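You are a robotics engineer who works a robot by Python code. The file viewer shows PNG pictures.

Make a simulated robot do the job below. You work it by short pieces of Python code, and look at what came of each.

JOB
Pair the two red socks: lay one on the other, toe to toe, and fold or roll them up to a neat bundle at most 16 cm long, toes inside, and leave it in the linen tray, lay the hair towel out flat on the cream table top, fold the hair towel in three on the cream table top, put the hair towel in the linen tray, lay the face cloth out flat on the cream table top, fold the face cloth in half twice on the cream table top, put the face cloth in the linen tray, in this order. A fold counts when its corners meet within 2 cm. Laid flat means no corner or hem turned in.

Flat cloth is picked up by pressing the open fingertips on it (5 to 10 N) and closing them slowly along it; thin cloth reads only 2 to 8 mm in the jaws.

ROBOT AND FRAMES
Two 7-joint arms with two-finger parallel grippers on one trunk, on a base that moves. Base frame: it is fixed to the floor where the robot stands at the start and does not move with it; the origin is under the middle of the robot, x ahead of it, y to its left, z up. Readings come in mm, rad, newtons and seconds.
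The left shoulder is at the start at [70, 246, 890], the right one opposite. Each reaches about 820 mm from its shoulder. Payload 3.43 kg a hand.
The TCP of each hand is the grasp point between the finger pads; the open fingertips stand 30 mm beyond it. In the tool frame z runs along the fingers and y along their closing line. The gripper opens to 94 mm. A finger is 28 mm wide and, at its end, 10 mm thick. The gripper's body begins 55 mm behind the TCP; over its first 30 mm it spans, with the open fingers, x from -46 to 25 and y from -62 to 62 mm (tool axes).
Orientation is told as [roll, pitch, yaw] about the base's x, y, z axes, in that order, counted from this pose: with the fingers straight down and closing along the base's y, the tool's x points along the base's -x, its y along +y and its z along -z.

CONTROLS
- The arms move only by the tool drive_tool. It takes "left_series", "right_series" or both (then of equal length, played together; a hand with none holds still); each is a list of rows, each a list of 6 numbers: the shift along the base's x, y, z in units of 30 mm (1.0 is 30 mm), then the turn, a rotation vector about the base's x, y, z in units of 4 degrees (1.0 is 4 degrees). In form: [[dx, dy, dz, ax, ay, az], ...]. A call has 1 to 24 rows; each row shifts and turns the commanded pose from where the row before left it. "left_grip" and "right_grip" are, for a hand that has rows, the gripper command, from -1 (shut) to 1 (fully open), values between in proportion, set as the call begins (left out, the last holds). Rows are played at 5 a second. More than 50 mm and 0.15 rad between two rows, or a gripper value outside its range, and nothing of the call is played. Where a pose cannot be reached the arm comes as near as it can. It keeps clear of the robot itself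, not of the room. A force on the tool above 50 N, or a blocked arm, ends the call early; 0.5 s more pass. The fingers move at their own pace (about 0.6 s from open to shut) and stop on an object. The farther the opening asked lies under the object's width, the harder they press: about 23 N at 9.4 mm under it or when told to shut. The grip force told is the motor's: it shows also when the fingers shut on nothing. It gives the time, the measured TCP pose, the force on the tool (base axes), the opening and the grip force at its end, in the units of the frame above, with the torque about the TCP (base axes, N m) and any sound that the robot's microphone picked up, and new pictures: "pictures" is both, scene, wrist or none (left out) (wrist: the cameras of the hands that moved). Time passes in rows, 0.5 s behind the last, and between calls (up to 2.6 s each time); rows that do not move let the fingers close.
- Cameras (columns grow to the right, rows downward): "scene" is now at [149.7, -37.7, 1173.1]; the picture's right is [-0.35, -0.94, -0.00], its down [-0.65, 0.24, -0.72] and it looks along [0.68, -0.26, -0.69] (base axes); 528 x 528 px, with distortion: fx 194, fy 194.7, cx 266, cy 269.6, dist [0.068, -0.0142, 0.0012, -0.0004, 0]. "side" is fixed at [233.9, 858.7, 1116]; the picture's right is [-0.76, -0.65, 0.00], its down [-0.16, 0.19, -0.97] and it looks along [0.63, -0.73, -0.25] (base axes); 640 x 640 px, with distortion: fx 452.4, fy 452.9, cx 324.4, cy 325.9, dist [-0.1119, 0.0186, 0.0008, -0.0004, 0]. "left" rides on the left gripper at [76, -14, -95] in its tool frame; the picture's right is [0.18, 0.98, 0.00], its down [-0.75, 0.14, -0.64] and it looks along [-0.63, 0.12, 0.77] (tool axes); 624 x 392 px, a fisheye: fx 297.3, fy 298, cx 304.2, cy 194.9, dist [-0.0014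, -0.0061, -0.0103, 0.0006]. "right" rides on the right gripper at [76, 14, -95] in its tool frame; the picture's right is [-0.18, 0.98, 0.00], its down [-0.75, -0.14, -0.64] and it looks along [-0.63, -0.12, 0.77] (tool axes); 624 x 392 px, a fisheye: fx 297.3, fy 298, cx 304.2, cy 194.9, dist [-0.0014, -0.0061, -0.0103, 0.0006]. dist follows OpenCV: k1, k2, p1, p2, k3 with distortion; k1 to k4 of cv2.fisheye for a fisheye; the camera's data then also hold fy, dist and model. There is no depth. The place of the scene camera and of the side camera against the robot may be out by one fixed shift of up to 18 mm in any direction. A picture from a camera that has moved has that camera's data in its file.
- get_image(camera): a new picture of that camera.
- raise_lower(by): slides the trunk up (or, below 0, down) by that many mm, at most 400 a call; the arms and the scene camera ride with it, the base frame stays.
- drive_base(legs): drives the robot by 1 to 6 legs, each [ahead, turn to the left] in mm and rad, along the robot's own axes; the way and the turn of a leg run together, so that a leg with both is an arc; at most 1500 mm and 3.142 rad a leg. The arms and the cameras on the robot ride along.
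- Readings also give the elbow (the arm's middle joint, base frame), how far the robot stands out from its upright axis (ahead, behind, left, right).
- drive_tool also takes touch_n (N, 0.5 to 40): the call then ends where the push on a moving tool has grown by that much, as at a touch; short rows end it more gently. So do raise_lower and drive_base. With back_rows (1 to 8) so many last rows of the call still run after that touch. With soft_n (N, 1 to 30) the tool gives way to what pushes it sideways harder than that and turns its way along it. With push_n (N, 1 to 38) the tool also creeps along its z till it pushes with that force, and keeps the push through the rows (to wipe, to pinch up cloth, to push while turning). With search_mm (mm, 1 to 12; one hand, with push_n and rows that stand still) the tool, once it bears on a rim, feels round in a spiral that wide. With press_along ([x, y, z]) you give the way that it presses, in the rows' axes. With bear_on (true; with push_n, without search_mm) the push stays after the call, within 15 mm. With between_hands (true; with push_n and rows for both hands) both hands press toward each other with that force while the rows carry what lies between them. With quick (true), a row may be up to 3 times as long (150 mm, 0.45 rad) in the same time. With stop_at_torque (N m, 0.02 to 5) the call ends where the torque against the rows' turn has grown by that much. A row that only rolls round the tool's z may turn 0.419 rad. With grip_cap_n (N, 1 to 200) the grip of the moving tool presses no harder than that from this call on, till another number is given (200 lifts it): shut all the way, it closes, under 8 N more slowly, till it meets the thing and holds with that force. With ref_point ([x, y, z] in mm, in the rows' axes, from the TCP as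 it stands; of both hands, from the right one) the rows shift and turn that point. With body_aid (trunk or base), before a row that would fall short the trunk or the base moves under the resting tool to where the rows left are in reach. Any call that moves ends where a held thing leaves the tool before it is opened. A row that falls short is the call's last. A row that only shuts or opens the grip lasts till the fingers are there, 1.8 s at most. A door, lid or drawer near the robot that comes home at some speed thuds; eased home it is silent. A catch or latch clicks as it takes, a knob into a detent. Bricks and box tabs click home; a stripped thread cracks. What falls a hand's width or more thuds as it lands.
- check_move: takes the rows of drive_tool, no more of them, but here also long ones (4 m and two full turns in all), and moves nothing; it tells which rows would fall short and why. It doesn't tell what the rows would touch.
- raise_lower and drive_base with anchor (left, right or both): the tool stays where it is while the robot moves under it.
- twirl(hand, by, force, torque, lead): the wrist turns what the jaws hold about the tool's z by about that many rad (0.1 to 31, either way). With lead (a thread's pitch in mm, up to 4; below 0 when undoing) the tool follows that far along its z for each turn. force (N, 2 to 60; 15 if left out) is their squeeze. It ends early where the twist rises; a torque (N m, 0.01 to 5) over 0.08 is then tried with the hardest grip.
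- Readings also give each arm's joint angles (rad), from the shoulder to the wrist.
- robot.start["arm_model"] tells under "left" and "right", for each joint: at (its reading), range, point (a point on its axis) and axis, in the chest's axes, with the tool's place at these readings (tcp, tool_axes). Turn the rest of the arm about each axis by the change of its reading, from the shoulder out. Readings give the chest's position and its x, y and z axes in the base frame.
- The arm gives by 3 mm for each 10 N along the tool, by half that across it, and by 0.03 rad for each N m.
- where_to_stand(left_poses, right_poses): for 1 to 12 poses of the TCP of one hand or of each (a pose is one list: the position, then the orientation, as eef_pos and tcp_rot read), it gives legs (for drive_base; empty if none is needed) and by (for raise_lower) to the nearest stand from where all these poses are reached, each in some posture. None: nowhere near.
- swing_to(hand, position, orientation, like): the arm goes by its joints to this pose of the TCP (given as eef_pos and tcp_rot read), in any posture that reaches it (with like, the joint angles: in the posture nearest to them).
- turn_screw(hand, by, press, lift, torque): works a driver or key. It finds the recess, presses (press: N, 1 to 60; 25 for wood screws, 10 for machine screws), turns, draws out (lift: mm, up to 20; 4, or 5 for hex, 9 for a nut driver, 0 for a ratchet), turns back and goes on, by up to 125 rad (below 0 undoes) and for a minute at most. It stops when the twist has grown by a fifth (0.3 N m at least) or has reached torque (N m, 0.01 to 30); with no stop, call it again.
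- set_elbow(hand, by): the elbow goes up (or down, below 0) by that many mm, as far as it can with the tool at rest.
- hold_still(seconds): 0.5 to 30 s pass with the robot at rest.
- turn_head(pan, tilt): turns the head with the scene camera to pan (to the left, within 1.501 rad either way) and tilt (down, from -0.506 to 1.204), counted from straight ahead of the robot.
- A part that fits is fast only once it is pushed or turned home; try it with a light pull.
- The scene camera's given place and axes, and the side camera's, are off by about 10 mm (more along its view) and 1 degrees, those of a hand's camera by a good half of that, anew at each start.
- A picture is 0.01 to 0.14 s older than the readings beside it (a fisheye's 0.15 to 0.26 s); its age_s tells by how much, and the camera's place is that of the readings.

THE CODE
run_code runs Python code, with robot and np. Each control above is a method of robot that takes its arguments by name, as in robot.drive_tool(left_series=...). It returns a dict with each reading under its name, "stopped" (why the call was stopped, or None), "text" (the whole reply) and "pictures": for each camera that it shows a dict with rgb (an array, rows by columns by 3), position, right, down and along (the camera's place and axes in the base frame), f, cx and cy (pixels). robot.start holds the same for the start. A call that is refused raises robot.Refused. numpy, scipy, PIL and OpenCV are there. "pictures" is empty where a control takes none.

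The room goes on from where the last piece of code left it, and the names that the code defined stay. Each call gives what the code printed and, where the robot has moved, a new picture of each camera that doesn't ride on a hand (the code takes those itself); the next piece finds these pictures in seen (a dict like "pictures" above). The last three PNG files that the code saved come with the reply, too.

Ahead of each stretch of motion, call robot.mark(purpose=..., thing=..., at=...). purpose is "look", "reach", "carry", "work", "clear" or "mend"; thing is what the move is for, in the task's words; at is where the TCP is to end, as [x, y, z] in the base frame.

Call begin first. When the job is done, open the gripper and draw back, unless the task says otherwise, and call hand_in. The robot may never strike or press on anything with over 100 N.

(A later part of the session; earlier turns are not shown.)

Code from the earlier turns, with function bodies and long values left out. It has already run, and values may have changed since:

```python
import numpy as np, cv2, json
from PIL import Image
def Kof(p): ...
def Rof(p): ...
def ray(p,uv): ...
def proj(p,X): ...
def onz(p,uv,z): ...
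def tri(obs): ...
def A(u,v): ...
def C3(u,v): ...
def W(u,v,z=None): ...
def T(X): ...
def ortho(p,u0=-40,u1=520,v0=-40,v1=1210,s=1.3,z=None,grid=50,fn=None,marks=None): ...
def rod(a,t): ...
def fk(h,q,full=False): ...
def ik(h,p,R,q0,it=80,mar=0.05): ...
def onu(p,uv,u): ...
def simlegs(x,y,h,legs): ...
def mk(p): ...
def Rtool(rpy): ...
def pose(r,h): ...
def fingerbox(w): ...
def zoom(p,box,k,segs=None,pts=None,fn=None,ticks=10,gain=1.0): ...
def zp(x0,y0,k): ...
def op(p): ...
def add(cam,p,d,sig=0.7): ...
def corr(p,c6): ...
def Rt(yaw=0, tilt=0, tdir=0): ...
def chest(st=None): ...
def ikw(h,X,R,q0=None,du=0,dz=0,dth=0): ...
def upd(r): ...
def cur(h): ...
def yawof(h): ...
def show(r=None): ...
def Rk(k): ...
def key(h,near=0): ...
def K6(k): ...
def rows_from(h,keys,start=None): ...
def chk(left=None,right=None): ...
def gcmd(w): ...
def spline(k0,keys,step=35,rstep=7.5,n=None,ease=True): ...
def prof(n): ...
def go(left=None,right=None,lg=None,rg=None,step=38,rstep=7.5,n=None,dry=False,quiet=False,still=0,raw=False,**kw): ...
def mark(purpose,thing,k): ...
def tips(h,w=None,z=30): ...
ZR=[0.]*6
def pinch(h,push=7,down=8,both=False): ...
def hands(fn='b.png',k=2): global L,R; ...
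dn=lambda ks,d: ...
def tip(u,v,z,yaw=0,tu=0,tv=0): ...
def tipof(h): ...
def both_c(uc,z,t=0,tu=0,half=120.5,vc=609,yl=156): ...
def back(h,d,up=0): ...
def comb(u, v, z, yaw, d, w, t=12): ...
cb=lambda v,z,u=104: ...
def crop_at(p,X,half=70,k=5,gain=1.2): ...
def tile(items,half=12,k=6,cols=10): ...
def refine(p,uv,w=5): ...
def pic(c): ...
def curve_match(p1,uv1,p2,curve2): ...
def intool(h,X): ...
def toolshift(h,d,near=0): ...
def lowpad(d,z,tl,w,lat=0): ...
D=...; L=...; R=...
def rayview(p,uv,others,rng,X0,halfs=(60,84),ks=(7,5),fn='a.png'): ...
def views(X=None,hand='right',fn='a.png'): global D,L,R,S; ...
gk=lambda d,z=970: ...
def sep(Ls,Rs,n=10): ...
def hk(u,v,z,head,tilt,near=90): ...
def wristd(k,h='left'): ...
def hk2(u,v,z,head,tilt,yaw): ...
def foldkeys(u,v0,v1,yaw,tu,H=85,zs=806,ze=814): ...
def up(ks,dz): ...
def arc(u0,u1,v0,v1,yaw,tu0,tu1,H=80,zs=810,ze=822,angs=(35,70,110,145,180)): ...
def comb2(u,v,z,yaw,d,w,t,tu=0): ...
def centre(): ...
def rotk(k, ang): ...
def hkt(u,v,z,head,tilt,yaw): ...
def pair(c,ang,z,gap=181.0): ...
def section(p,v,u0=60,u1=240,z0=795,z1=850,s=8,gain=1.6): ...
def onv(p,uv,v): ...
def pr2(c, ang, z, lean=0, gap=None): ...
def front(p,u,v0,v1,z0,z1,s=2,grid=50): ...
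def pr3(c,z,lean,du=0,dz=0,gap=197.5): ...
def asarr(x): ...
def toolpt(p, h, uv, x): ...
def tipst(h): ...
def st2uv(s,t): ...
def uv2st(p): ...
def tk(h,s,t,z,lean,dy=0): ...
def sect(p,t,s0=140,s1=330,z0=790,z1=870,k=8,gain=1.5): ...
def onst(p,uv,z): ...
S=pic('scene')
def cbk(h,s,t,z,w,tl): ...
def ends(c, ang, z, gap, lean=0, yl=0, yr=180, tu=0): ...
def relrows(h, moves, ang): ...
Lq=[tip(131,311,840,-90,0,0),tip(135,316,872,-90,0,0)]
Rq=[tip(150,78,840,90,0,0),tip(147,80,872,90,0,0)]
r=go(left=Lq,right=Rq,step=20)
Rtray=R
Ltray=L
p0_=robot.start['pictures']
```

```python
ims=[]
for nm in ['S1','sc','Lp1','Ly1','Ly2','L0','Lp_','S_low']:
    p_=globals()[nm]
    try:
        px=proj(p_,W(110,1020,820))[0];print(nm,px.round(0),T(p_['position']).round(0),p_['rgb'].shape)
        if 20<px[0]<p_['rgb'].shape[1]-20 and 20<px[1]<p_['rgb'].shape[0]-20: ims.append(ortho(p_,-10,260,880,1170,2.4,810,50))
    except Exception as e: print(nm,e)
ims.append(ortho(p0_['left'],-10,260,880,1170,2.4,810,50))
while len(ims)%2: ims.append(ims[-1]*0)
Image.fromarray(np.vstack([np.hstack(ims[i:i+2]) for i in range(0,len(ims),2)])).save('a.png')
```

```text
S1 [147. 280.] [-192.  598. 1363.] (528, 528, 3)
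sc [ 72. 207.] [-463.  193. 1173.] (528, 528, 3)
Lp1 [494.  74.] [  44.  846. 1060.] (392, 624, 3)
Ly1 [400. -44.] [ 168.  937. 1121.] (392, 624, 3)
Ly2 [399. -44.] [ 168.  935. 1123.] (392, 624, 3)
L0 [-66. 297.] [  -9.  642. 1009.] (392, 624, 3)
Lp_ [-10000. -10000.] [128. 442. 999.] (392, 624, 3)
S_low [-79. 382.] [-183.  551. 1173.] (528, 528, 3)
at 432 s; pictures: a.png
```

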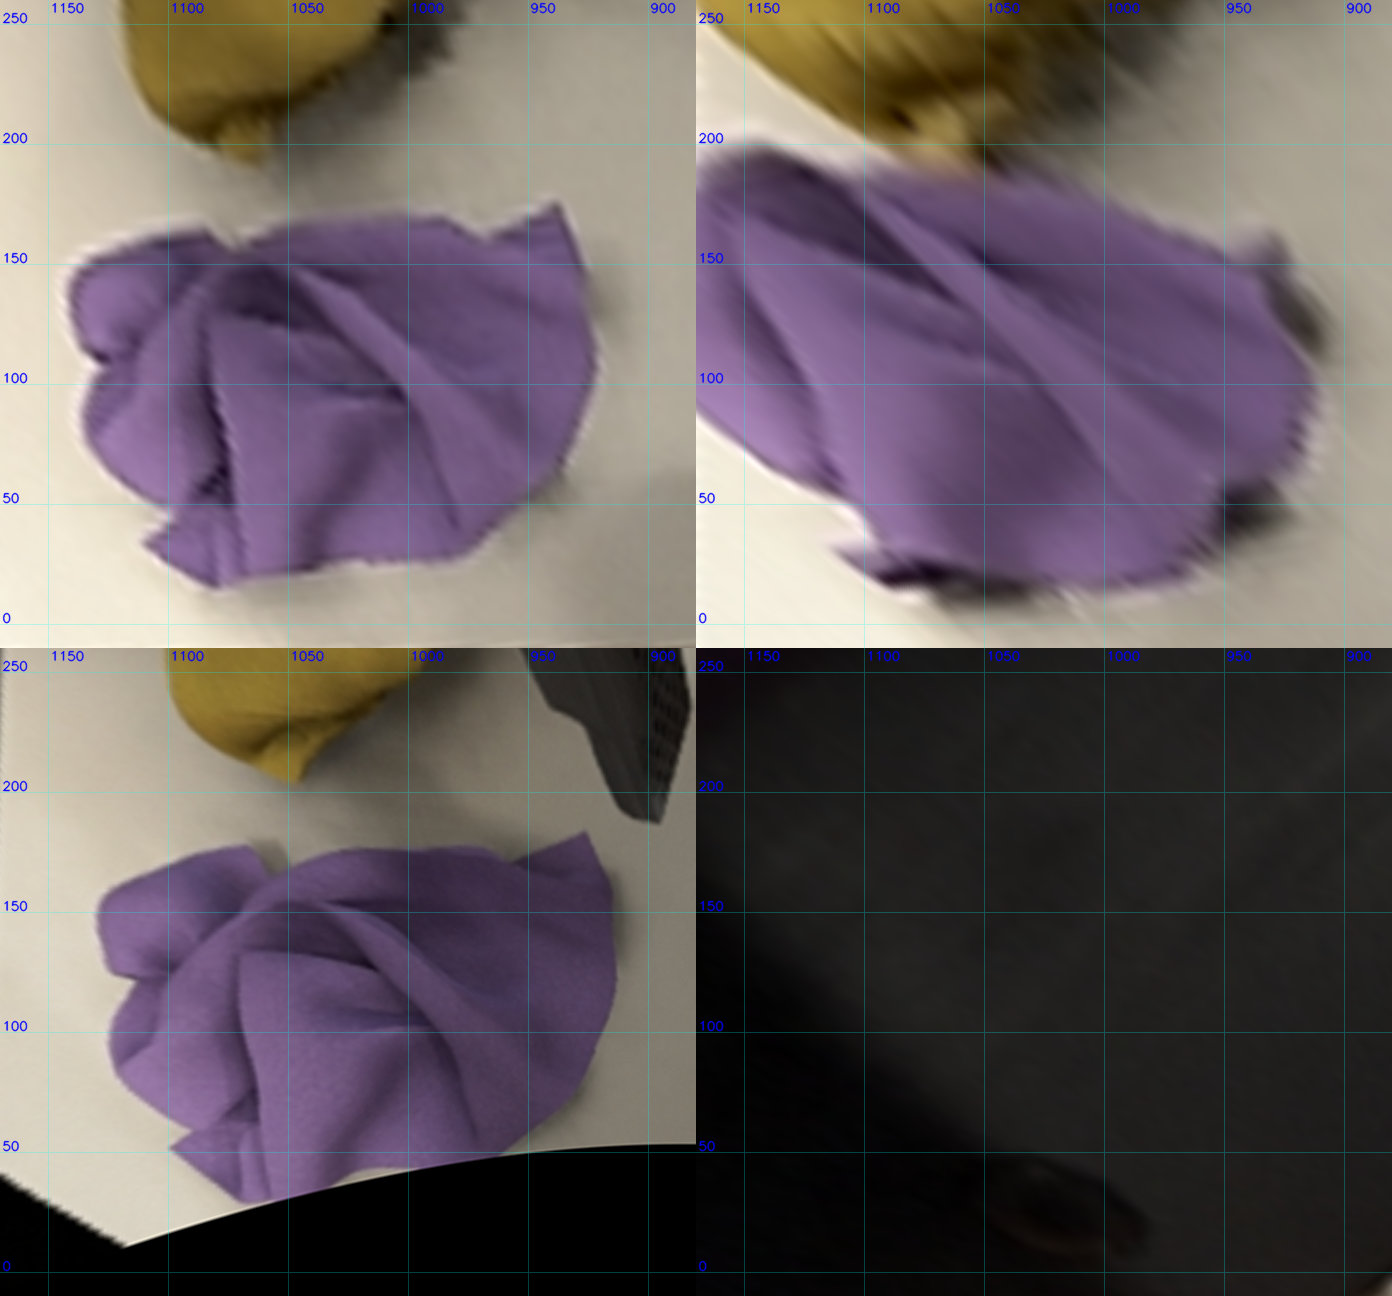

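```python
for tb in (32,38,44):
    da=tb+29.1
    hovL=tip(58,1088,915,-112);hovR=tip(172,930,915,180)
    seqL=[hovL,tip(58,1088,803,-112),tip(70,1085,900,-112),tip(10,1000,1150,tb-90)]
    seqR=[hovR,tip(172,935,803,180),tip(165,925,900,170),tip(150,800,1150,tb+90)]
    print(tb,rotk(hovL,da).round(0),rotk(hovR,da).round(0),end=' ')
    chk([tip(138,320,905,-100)]+[rotk(k_,da) for k_ in seqL],[tip(145,85,905,92)]+[rotk(k_,da) for k_ in seqR])
```

```text
32 [ 321.  531.  945. -173.    0.    0.] [238. 355. 945. 119.   0.   0.] every row is in reach
38 [ 312.  468.  945. -179.    0.    0.] [211. 302. 945. 113.   0.   0.] every row is in reach
44 [ 297.  407.  945. -185.    0.    0.] [179. 252. 945. 107.   0.   0.] every row is in reach
at 432 s; pictures: scene, side
```

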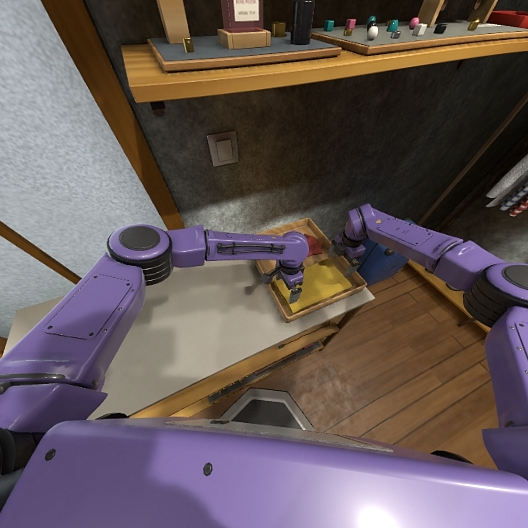

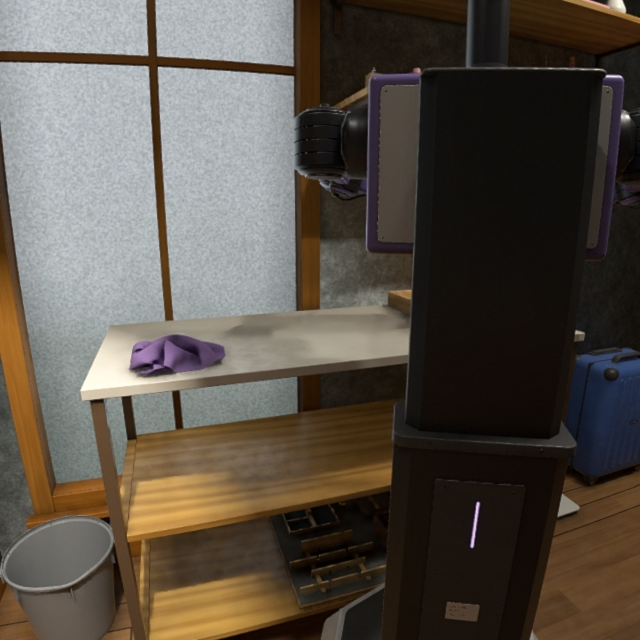

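```python
da=36+29.1
hovL=tip(58,1088,912,-112);hovR=tip(172,930,912,180)
kl,kr=rotk(hovL,da),rotk(hovR,da)
Lq=[tip(150,335,900,-100),kl];Rq=[tip(152,105,900,93),kr]
r=go(left=Lq,right=Rq,dry=True)
if 'every row' in r['text']:
    mark('reach','face cloth',hovL)
    r=go(left=Lq,right=Rq,lg=40,rg=40)
    views(X=W(146,193,820));hands('b.png')
    ortho(S,30,300,20,370,4,822,50,'c.png');
```

```text
14 rows: every row is in reach
L uvz [316.6 488.2 942.9] yaw,tilt,dir [-177.1    0.3 -150.5] w 39.6 gf 0.1 F [0.1, -0.5, 0.2] q [ 1.44  0.7   1.53  1.44 -1.12 -1.72 -1.31] elb [ 184.  797. 1181.]
R uvz [220.8 319.3 941.3] yaw,tilt,dir [114.7   0.4 -14. ] w 40.1 gf 0.1 F [0.4, 0.3, 0.4] q [1.56 0.09 1.33 1.06 1.2  1.61 1.12] elb [ -86.  200. 1202.]
stopped: None clock 435.6
left joints allow a turn about the tool's z of: [1.745, -5.585]
right joints allow a turn about the tool's z of: [1.92, -4.014]
at 436 s; pictures: scene, side, a.png, b.png, c.png
```

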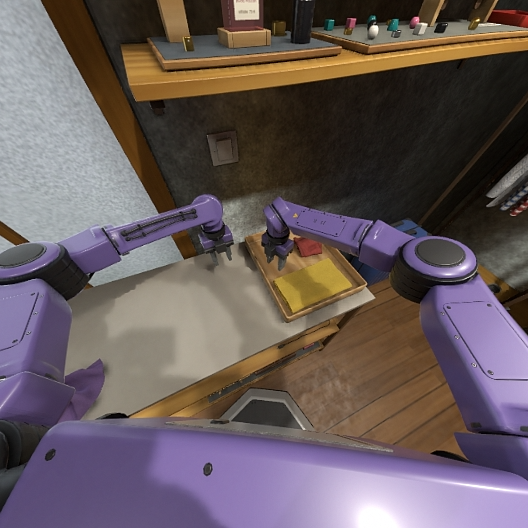

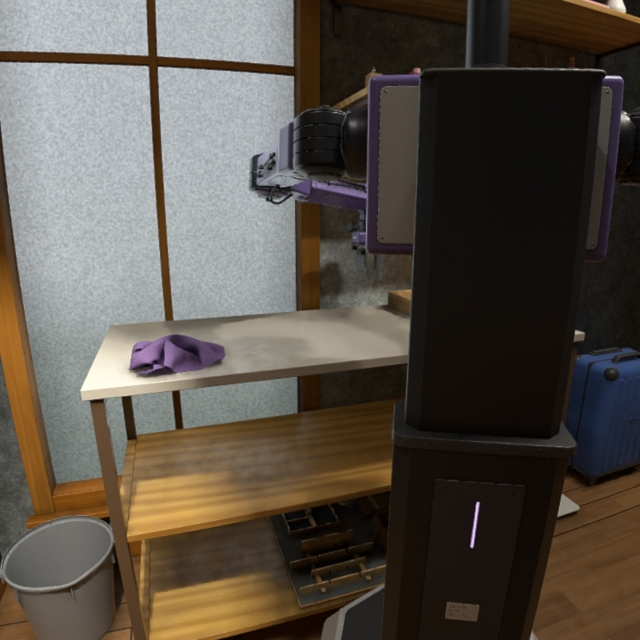

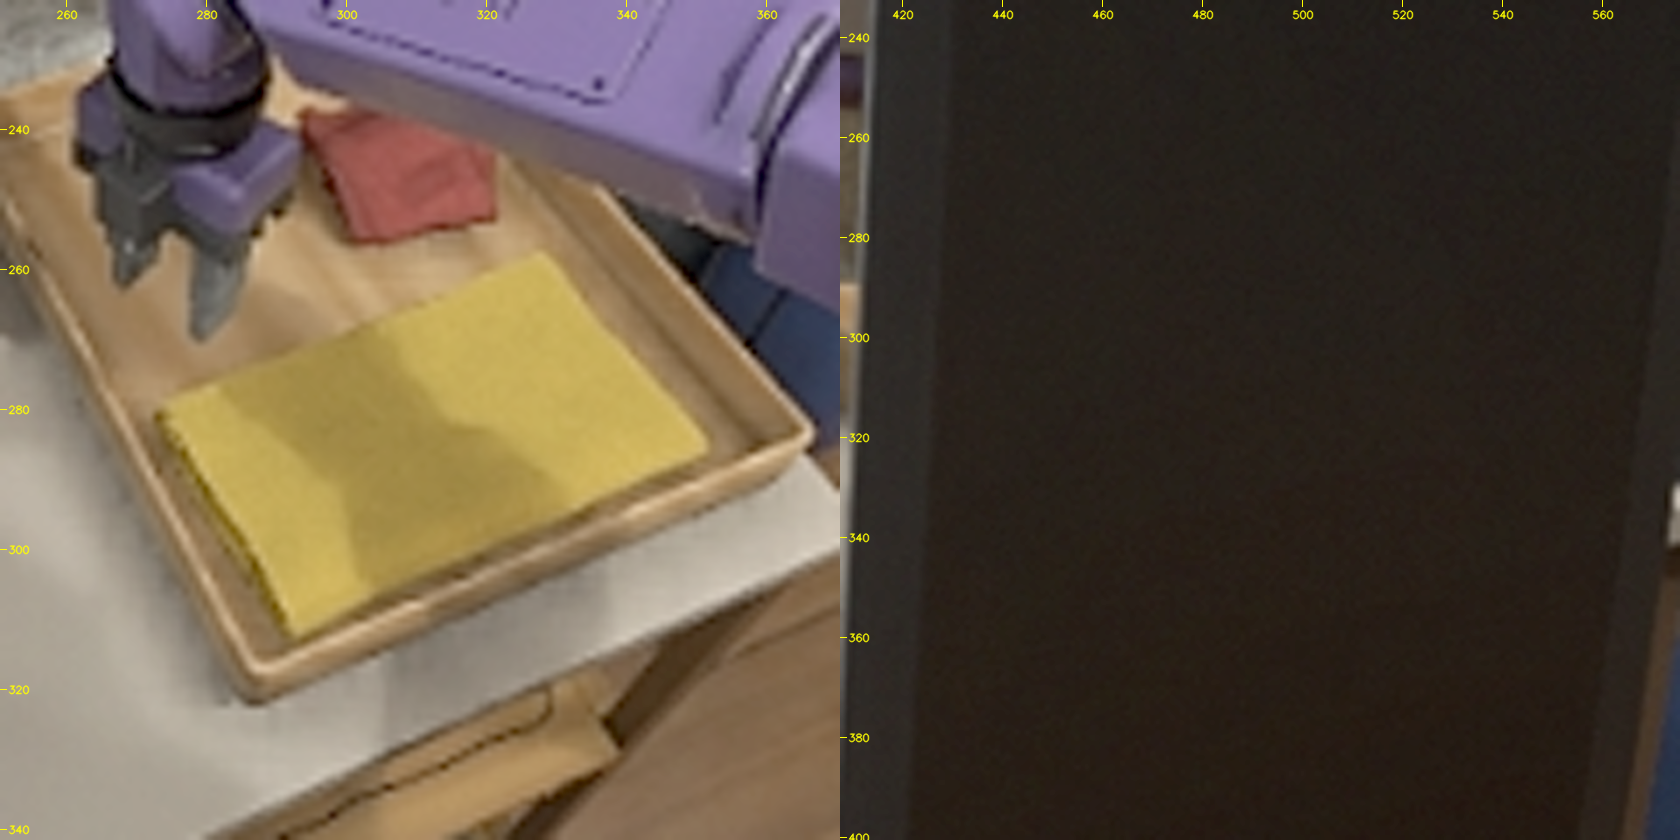

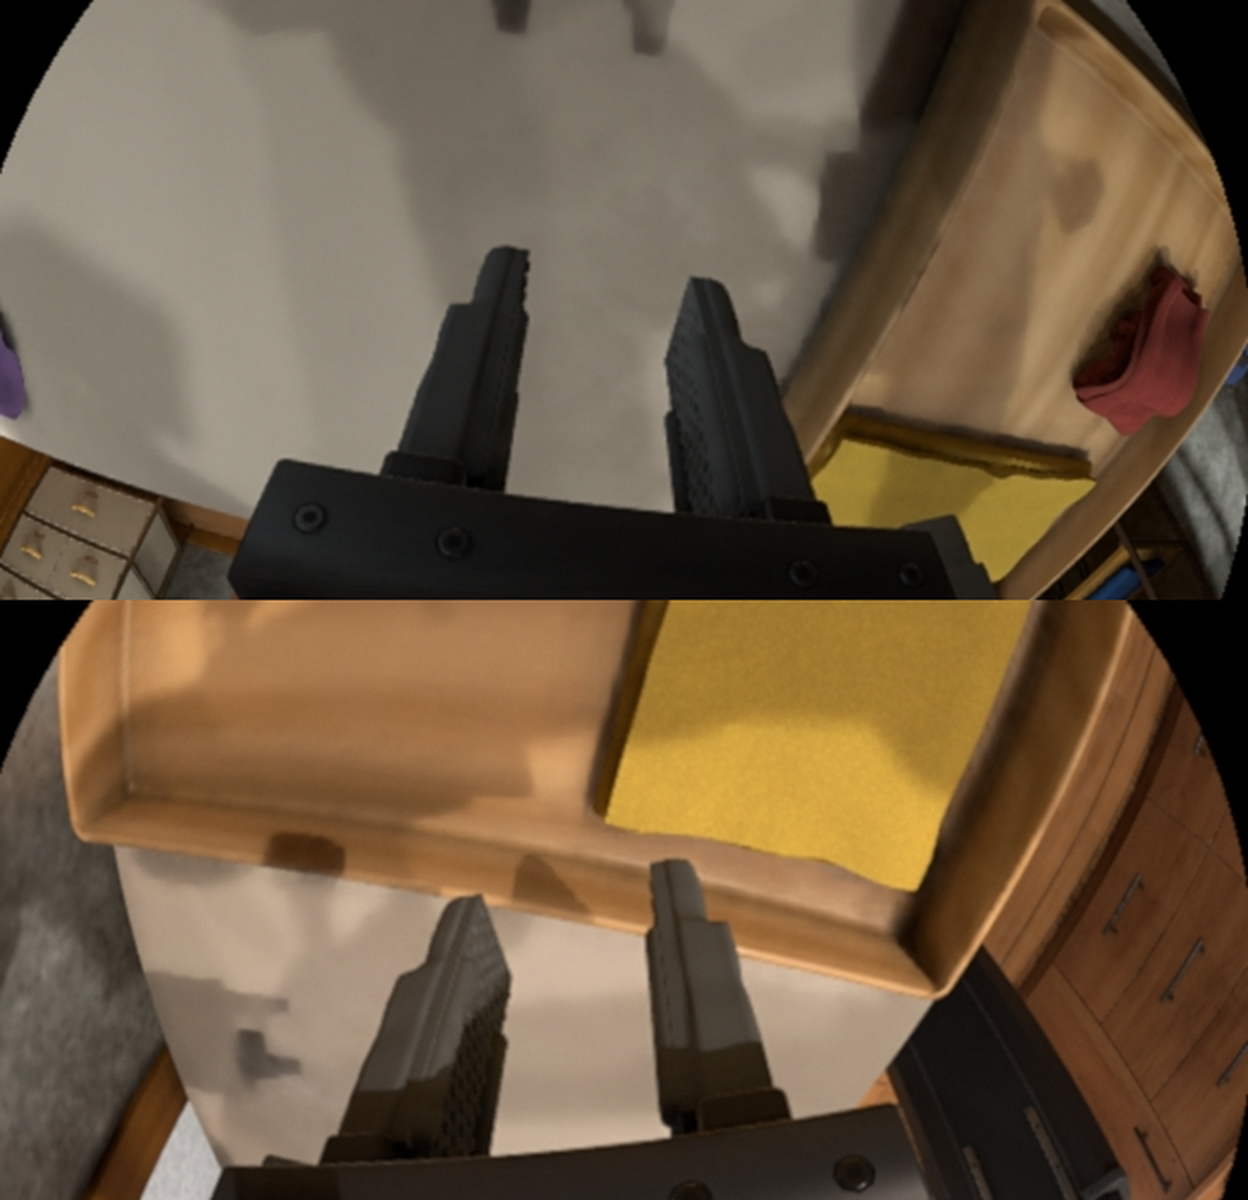

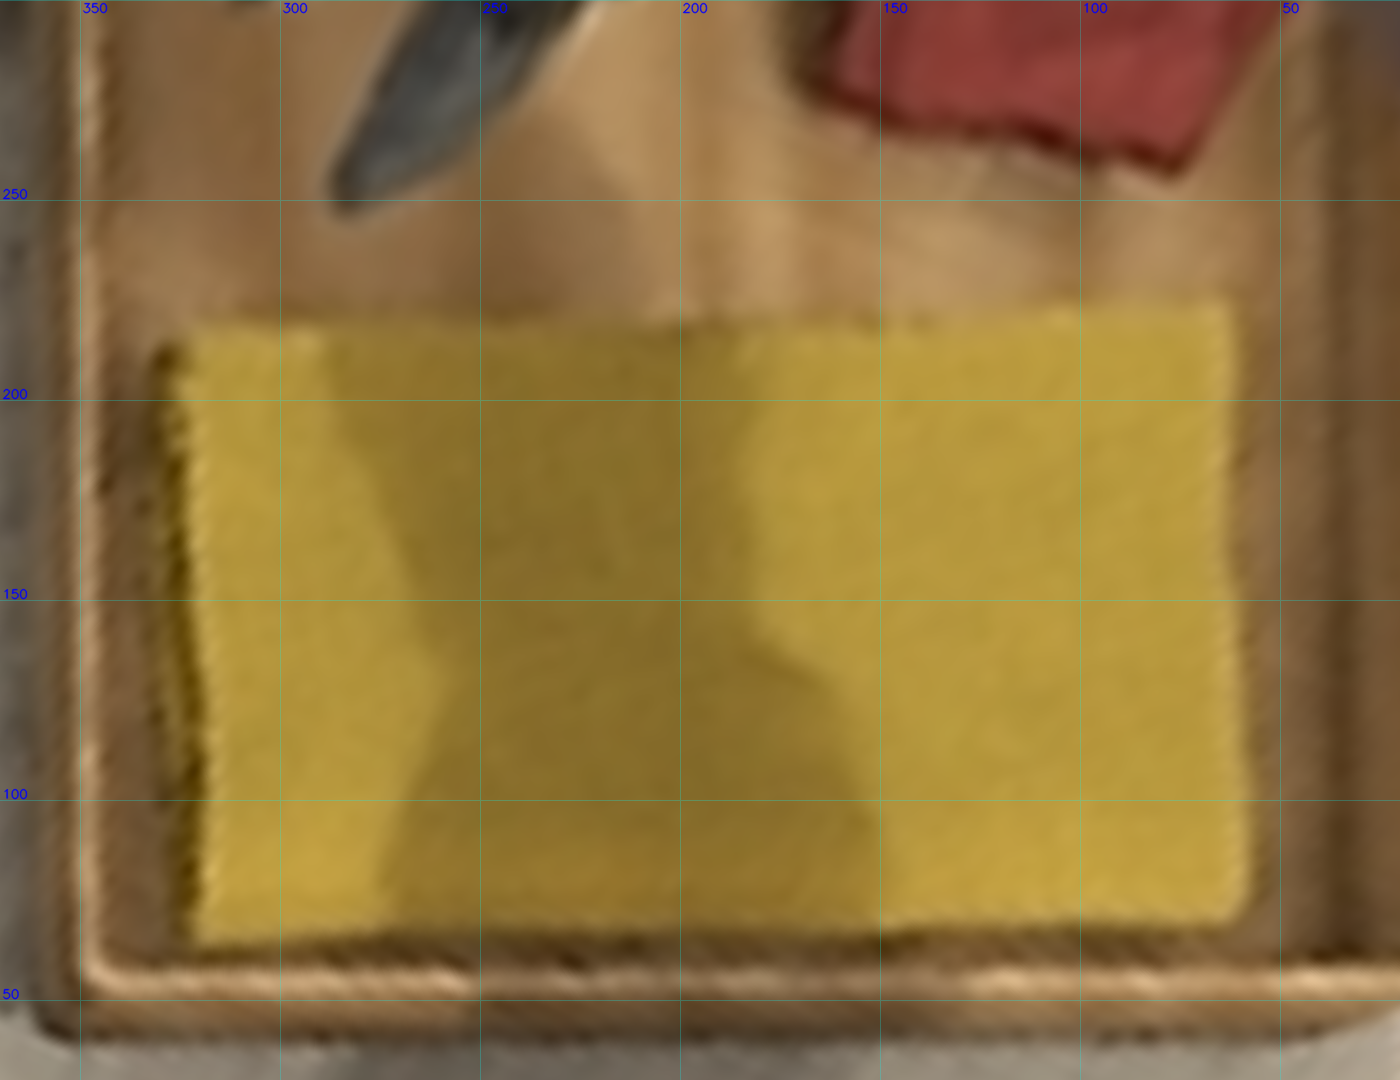

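```python
Image.fromarray(np.hstack([Rtray['rgb'][90:150,170:230],np.clip(L['rgb'][205:265,510:570]*1.5,0,255).astype(np.uint8)])).resize((120*12,60*12),Image.BICUBIC).save('a.png')
for ob in ([(Rtray,(183.3,131)),(L,(547.5,239.3))],[(Rtray,(183.3,131)),(L,(547.5,239.3)),(S,(328,257.7))],[(Rtray,(185,114)),(L,(545,232))],[(Ltray,(414,129)),(R,(303.5,111)),(L,(421.5,219))]):
    X_,e_=tri(ob);print(T(X_).round(1),np.round(e_,1))
```

```text
[216.5  68.6 826.8] [0.6 0.2]
[217.4  68.9 827.5] [2.4 0.3 0.5]
[218.1  63.1 811.2] [0.4 0.1]
[211.9 326.2 824.7] [1.9 1.2 1. ]
at 436 s; pictures: a.png
```

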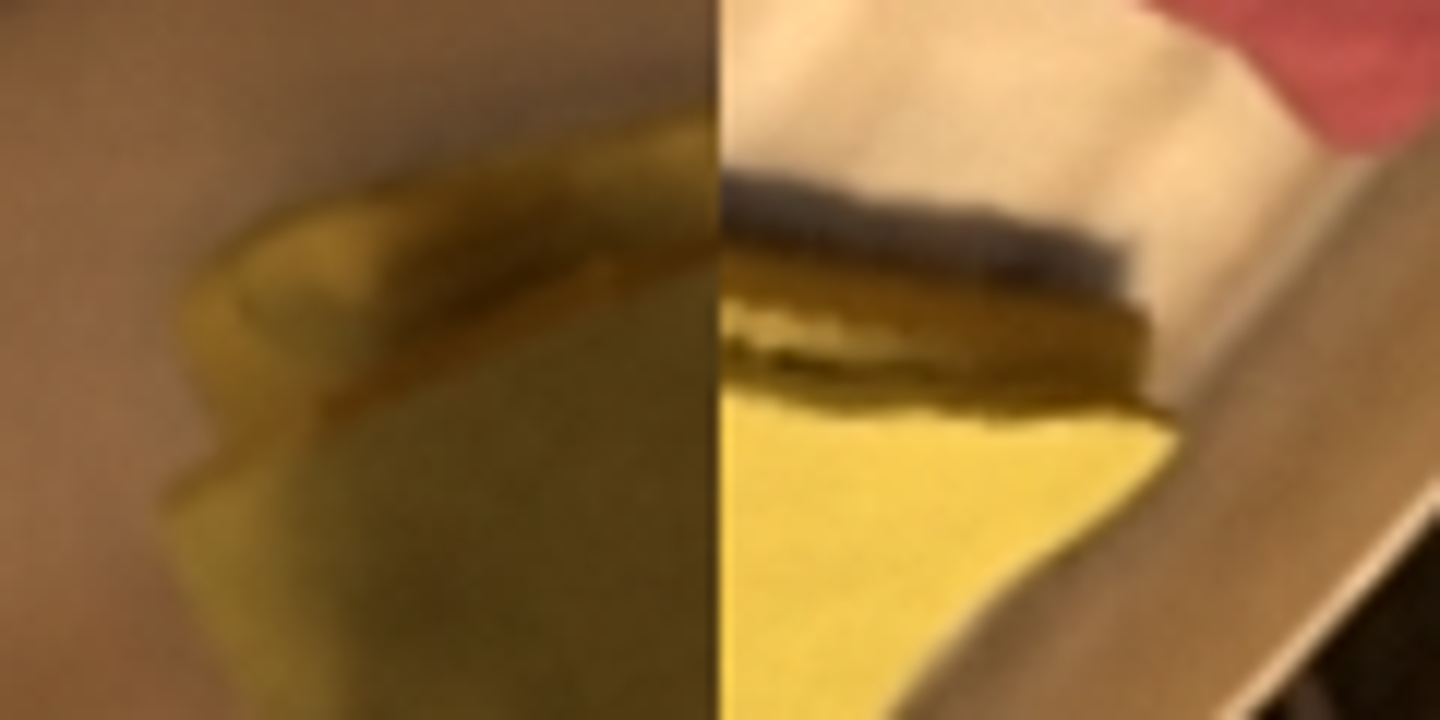

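```python
r=upd(robot.drive_base(legs=[[0,np.radians(da)]]));show(r)
views(X=W(110,1010,820));hands('b.png')
Image.fromarray(np.hstack([ortho(L,-10,230,890,1150,3,803,50),ortho(R,-10,230,890,1150,3,803,50)])).save('c.png')
print(centre())
```

```text
L uvz [  59.9 1087.3  942.8] yaw,tilt,dir [-112.1    0.2  -98. ] w 39.6 gf 0.0 F [0.0, -0.4, -0.3] q [ 1.45  0.7   1.52  1.44 -1.12 -1.72 -1.31] elb [-271. 1099. 1181.]
R uvz [173.5 930.1 942.4] yaw,tilt,dir [179.4   0.3  44.4] w 40.1 gf 0.0 F [0.5, -0.1, 0.0] q [1.56 0.09 1.33 1.06 1.2  1.61 1.12] elb [ 151.  600. 1202.]
stopped: None clock 439.2
(array([-281.4105094 ,  586.87733803]), np.float64(35.860733422371055))
at 439 s; pictures: scene, side, a.png, b.png, c.png
```

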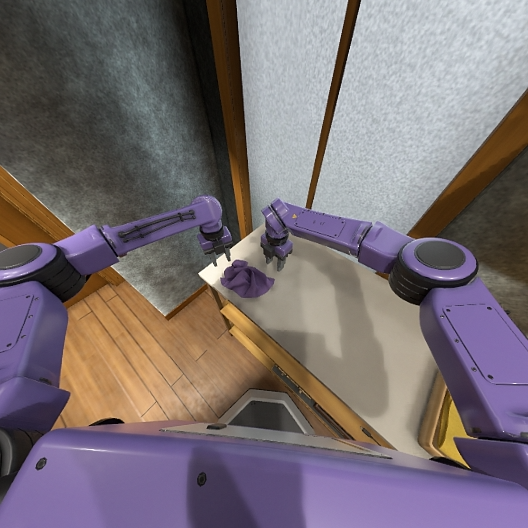

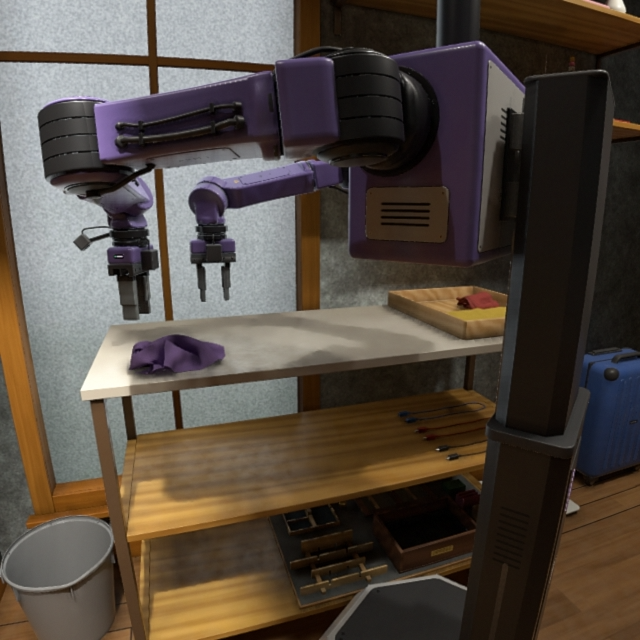

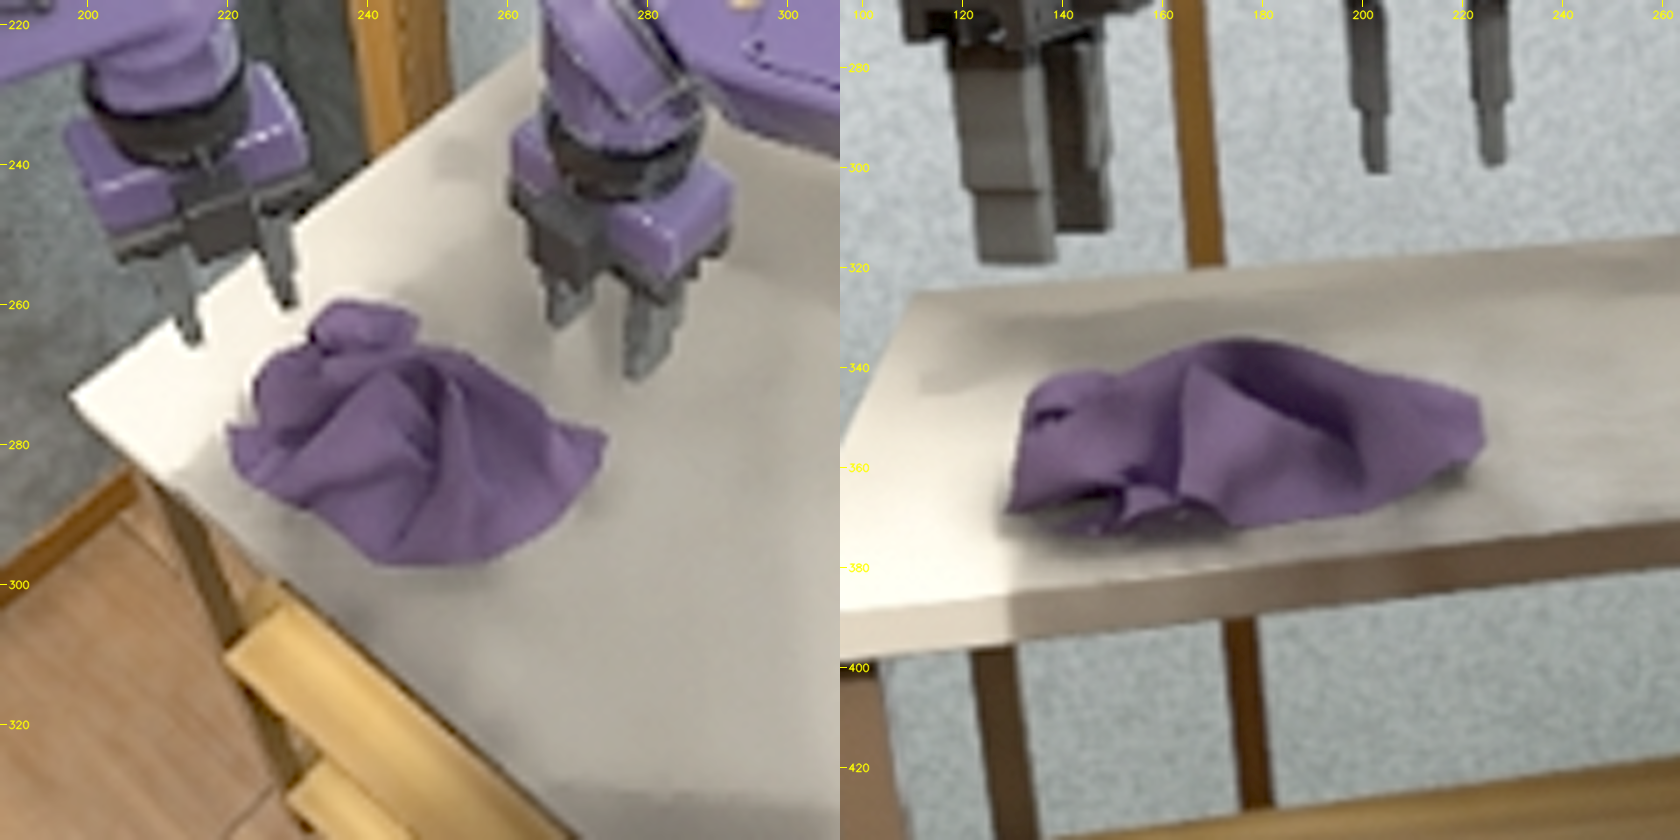

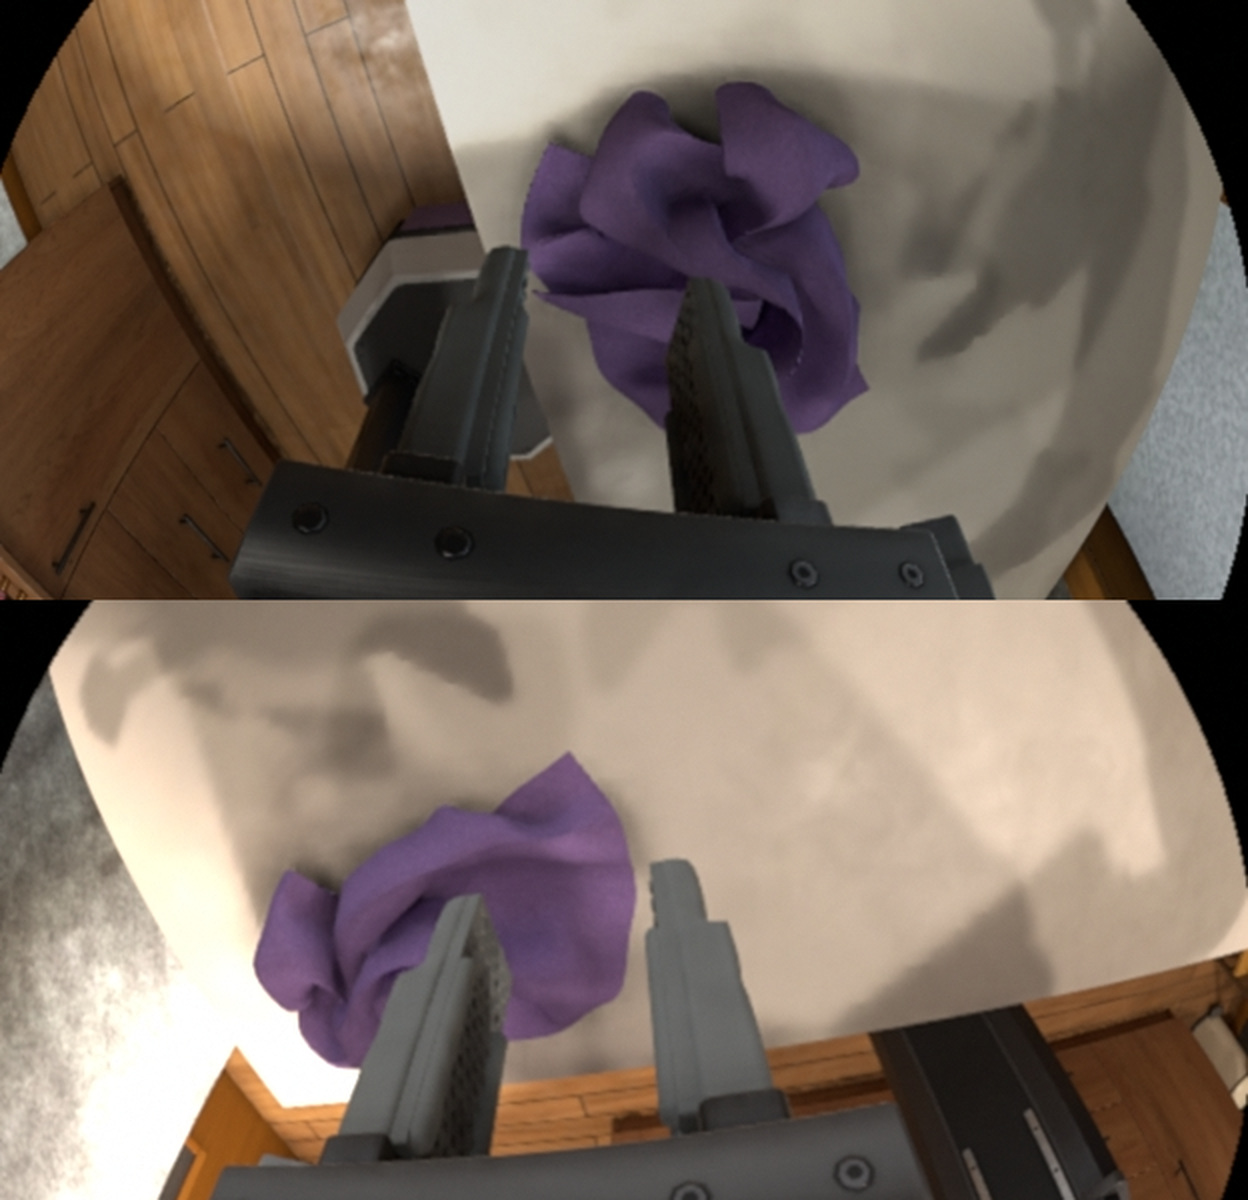

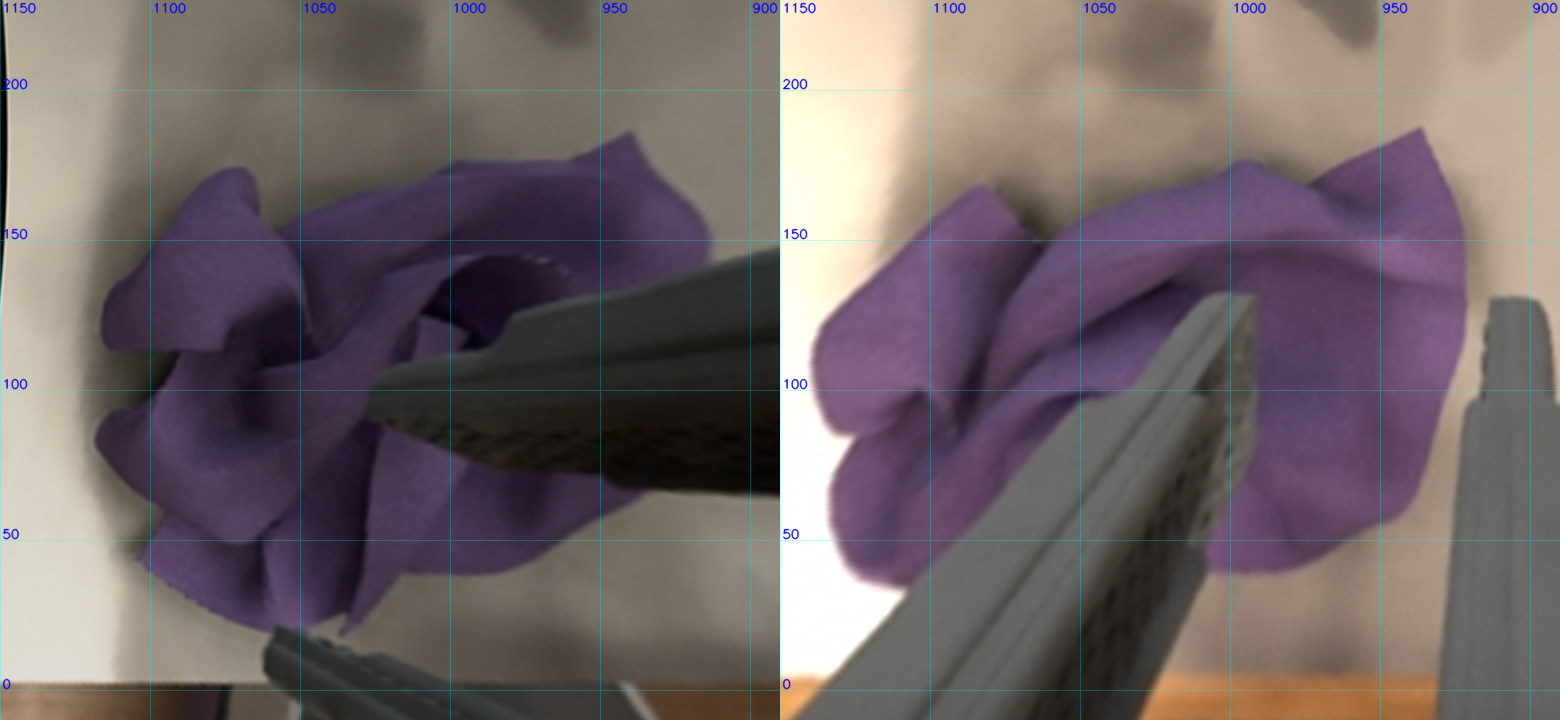

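```python
zoom(L,(245,30,385,190),9,fn='a.png',gain=1.9)
zoom(R,(200,60,335,230),8,fn='b.png',gain=1.3)
zoom(D,(120,330,190,385),20,fn='c.png',gain=1.9);
```

```text
at 439 s; pictures: a.png, b.png, c.png
```

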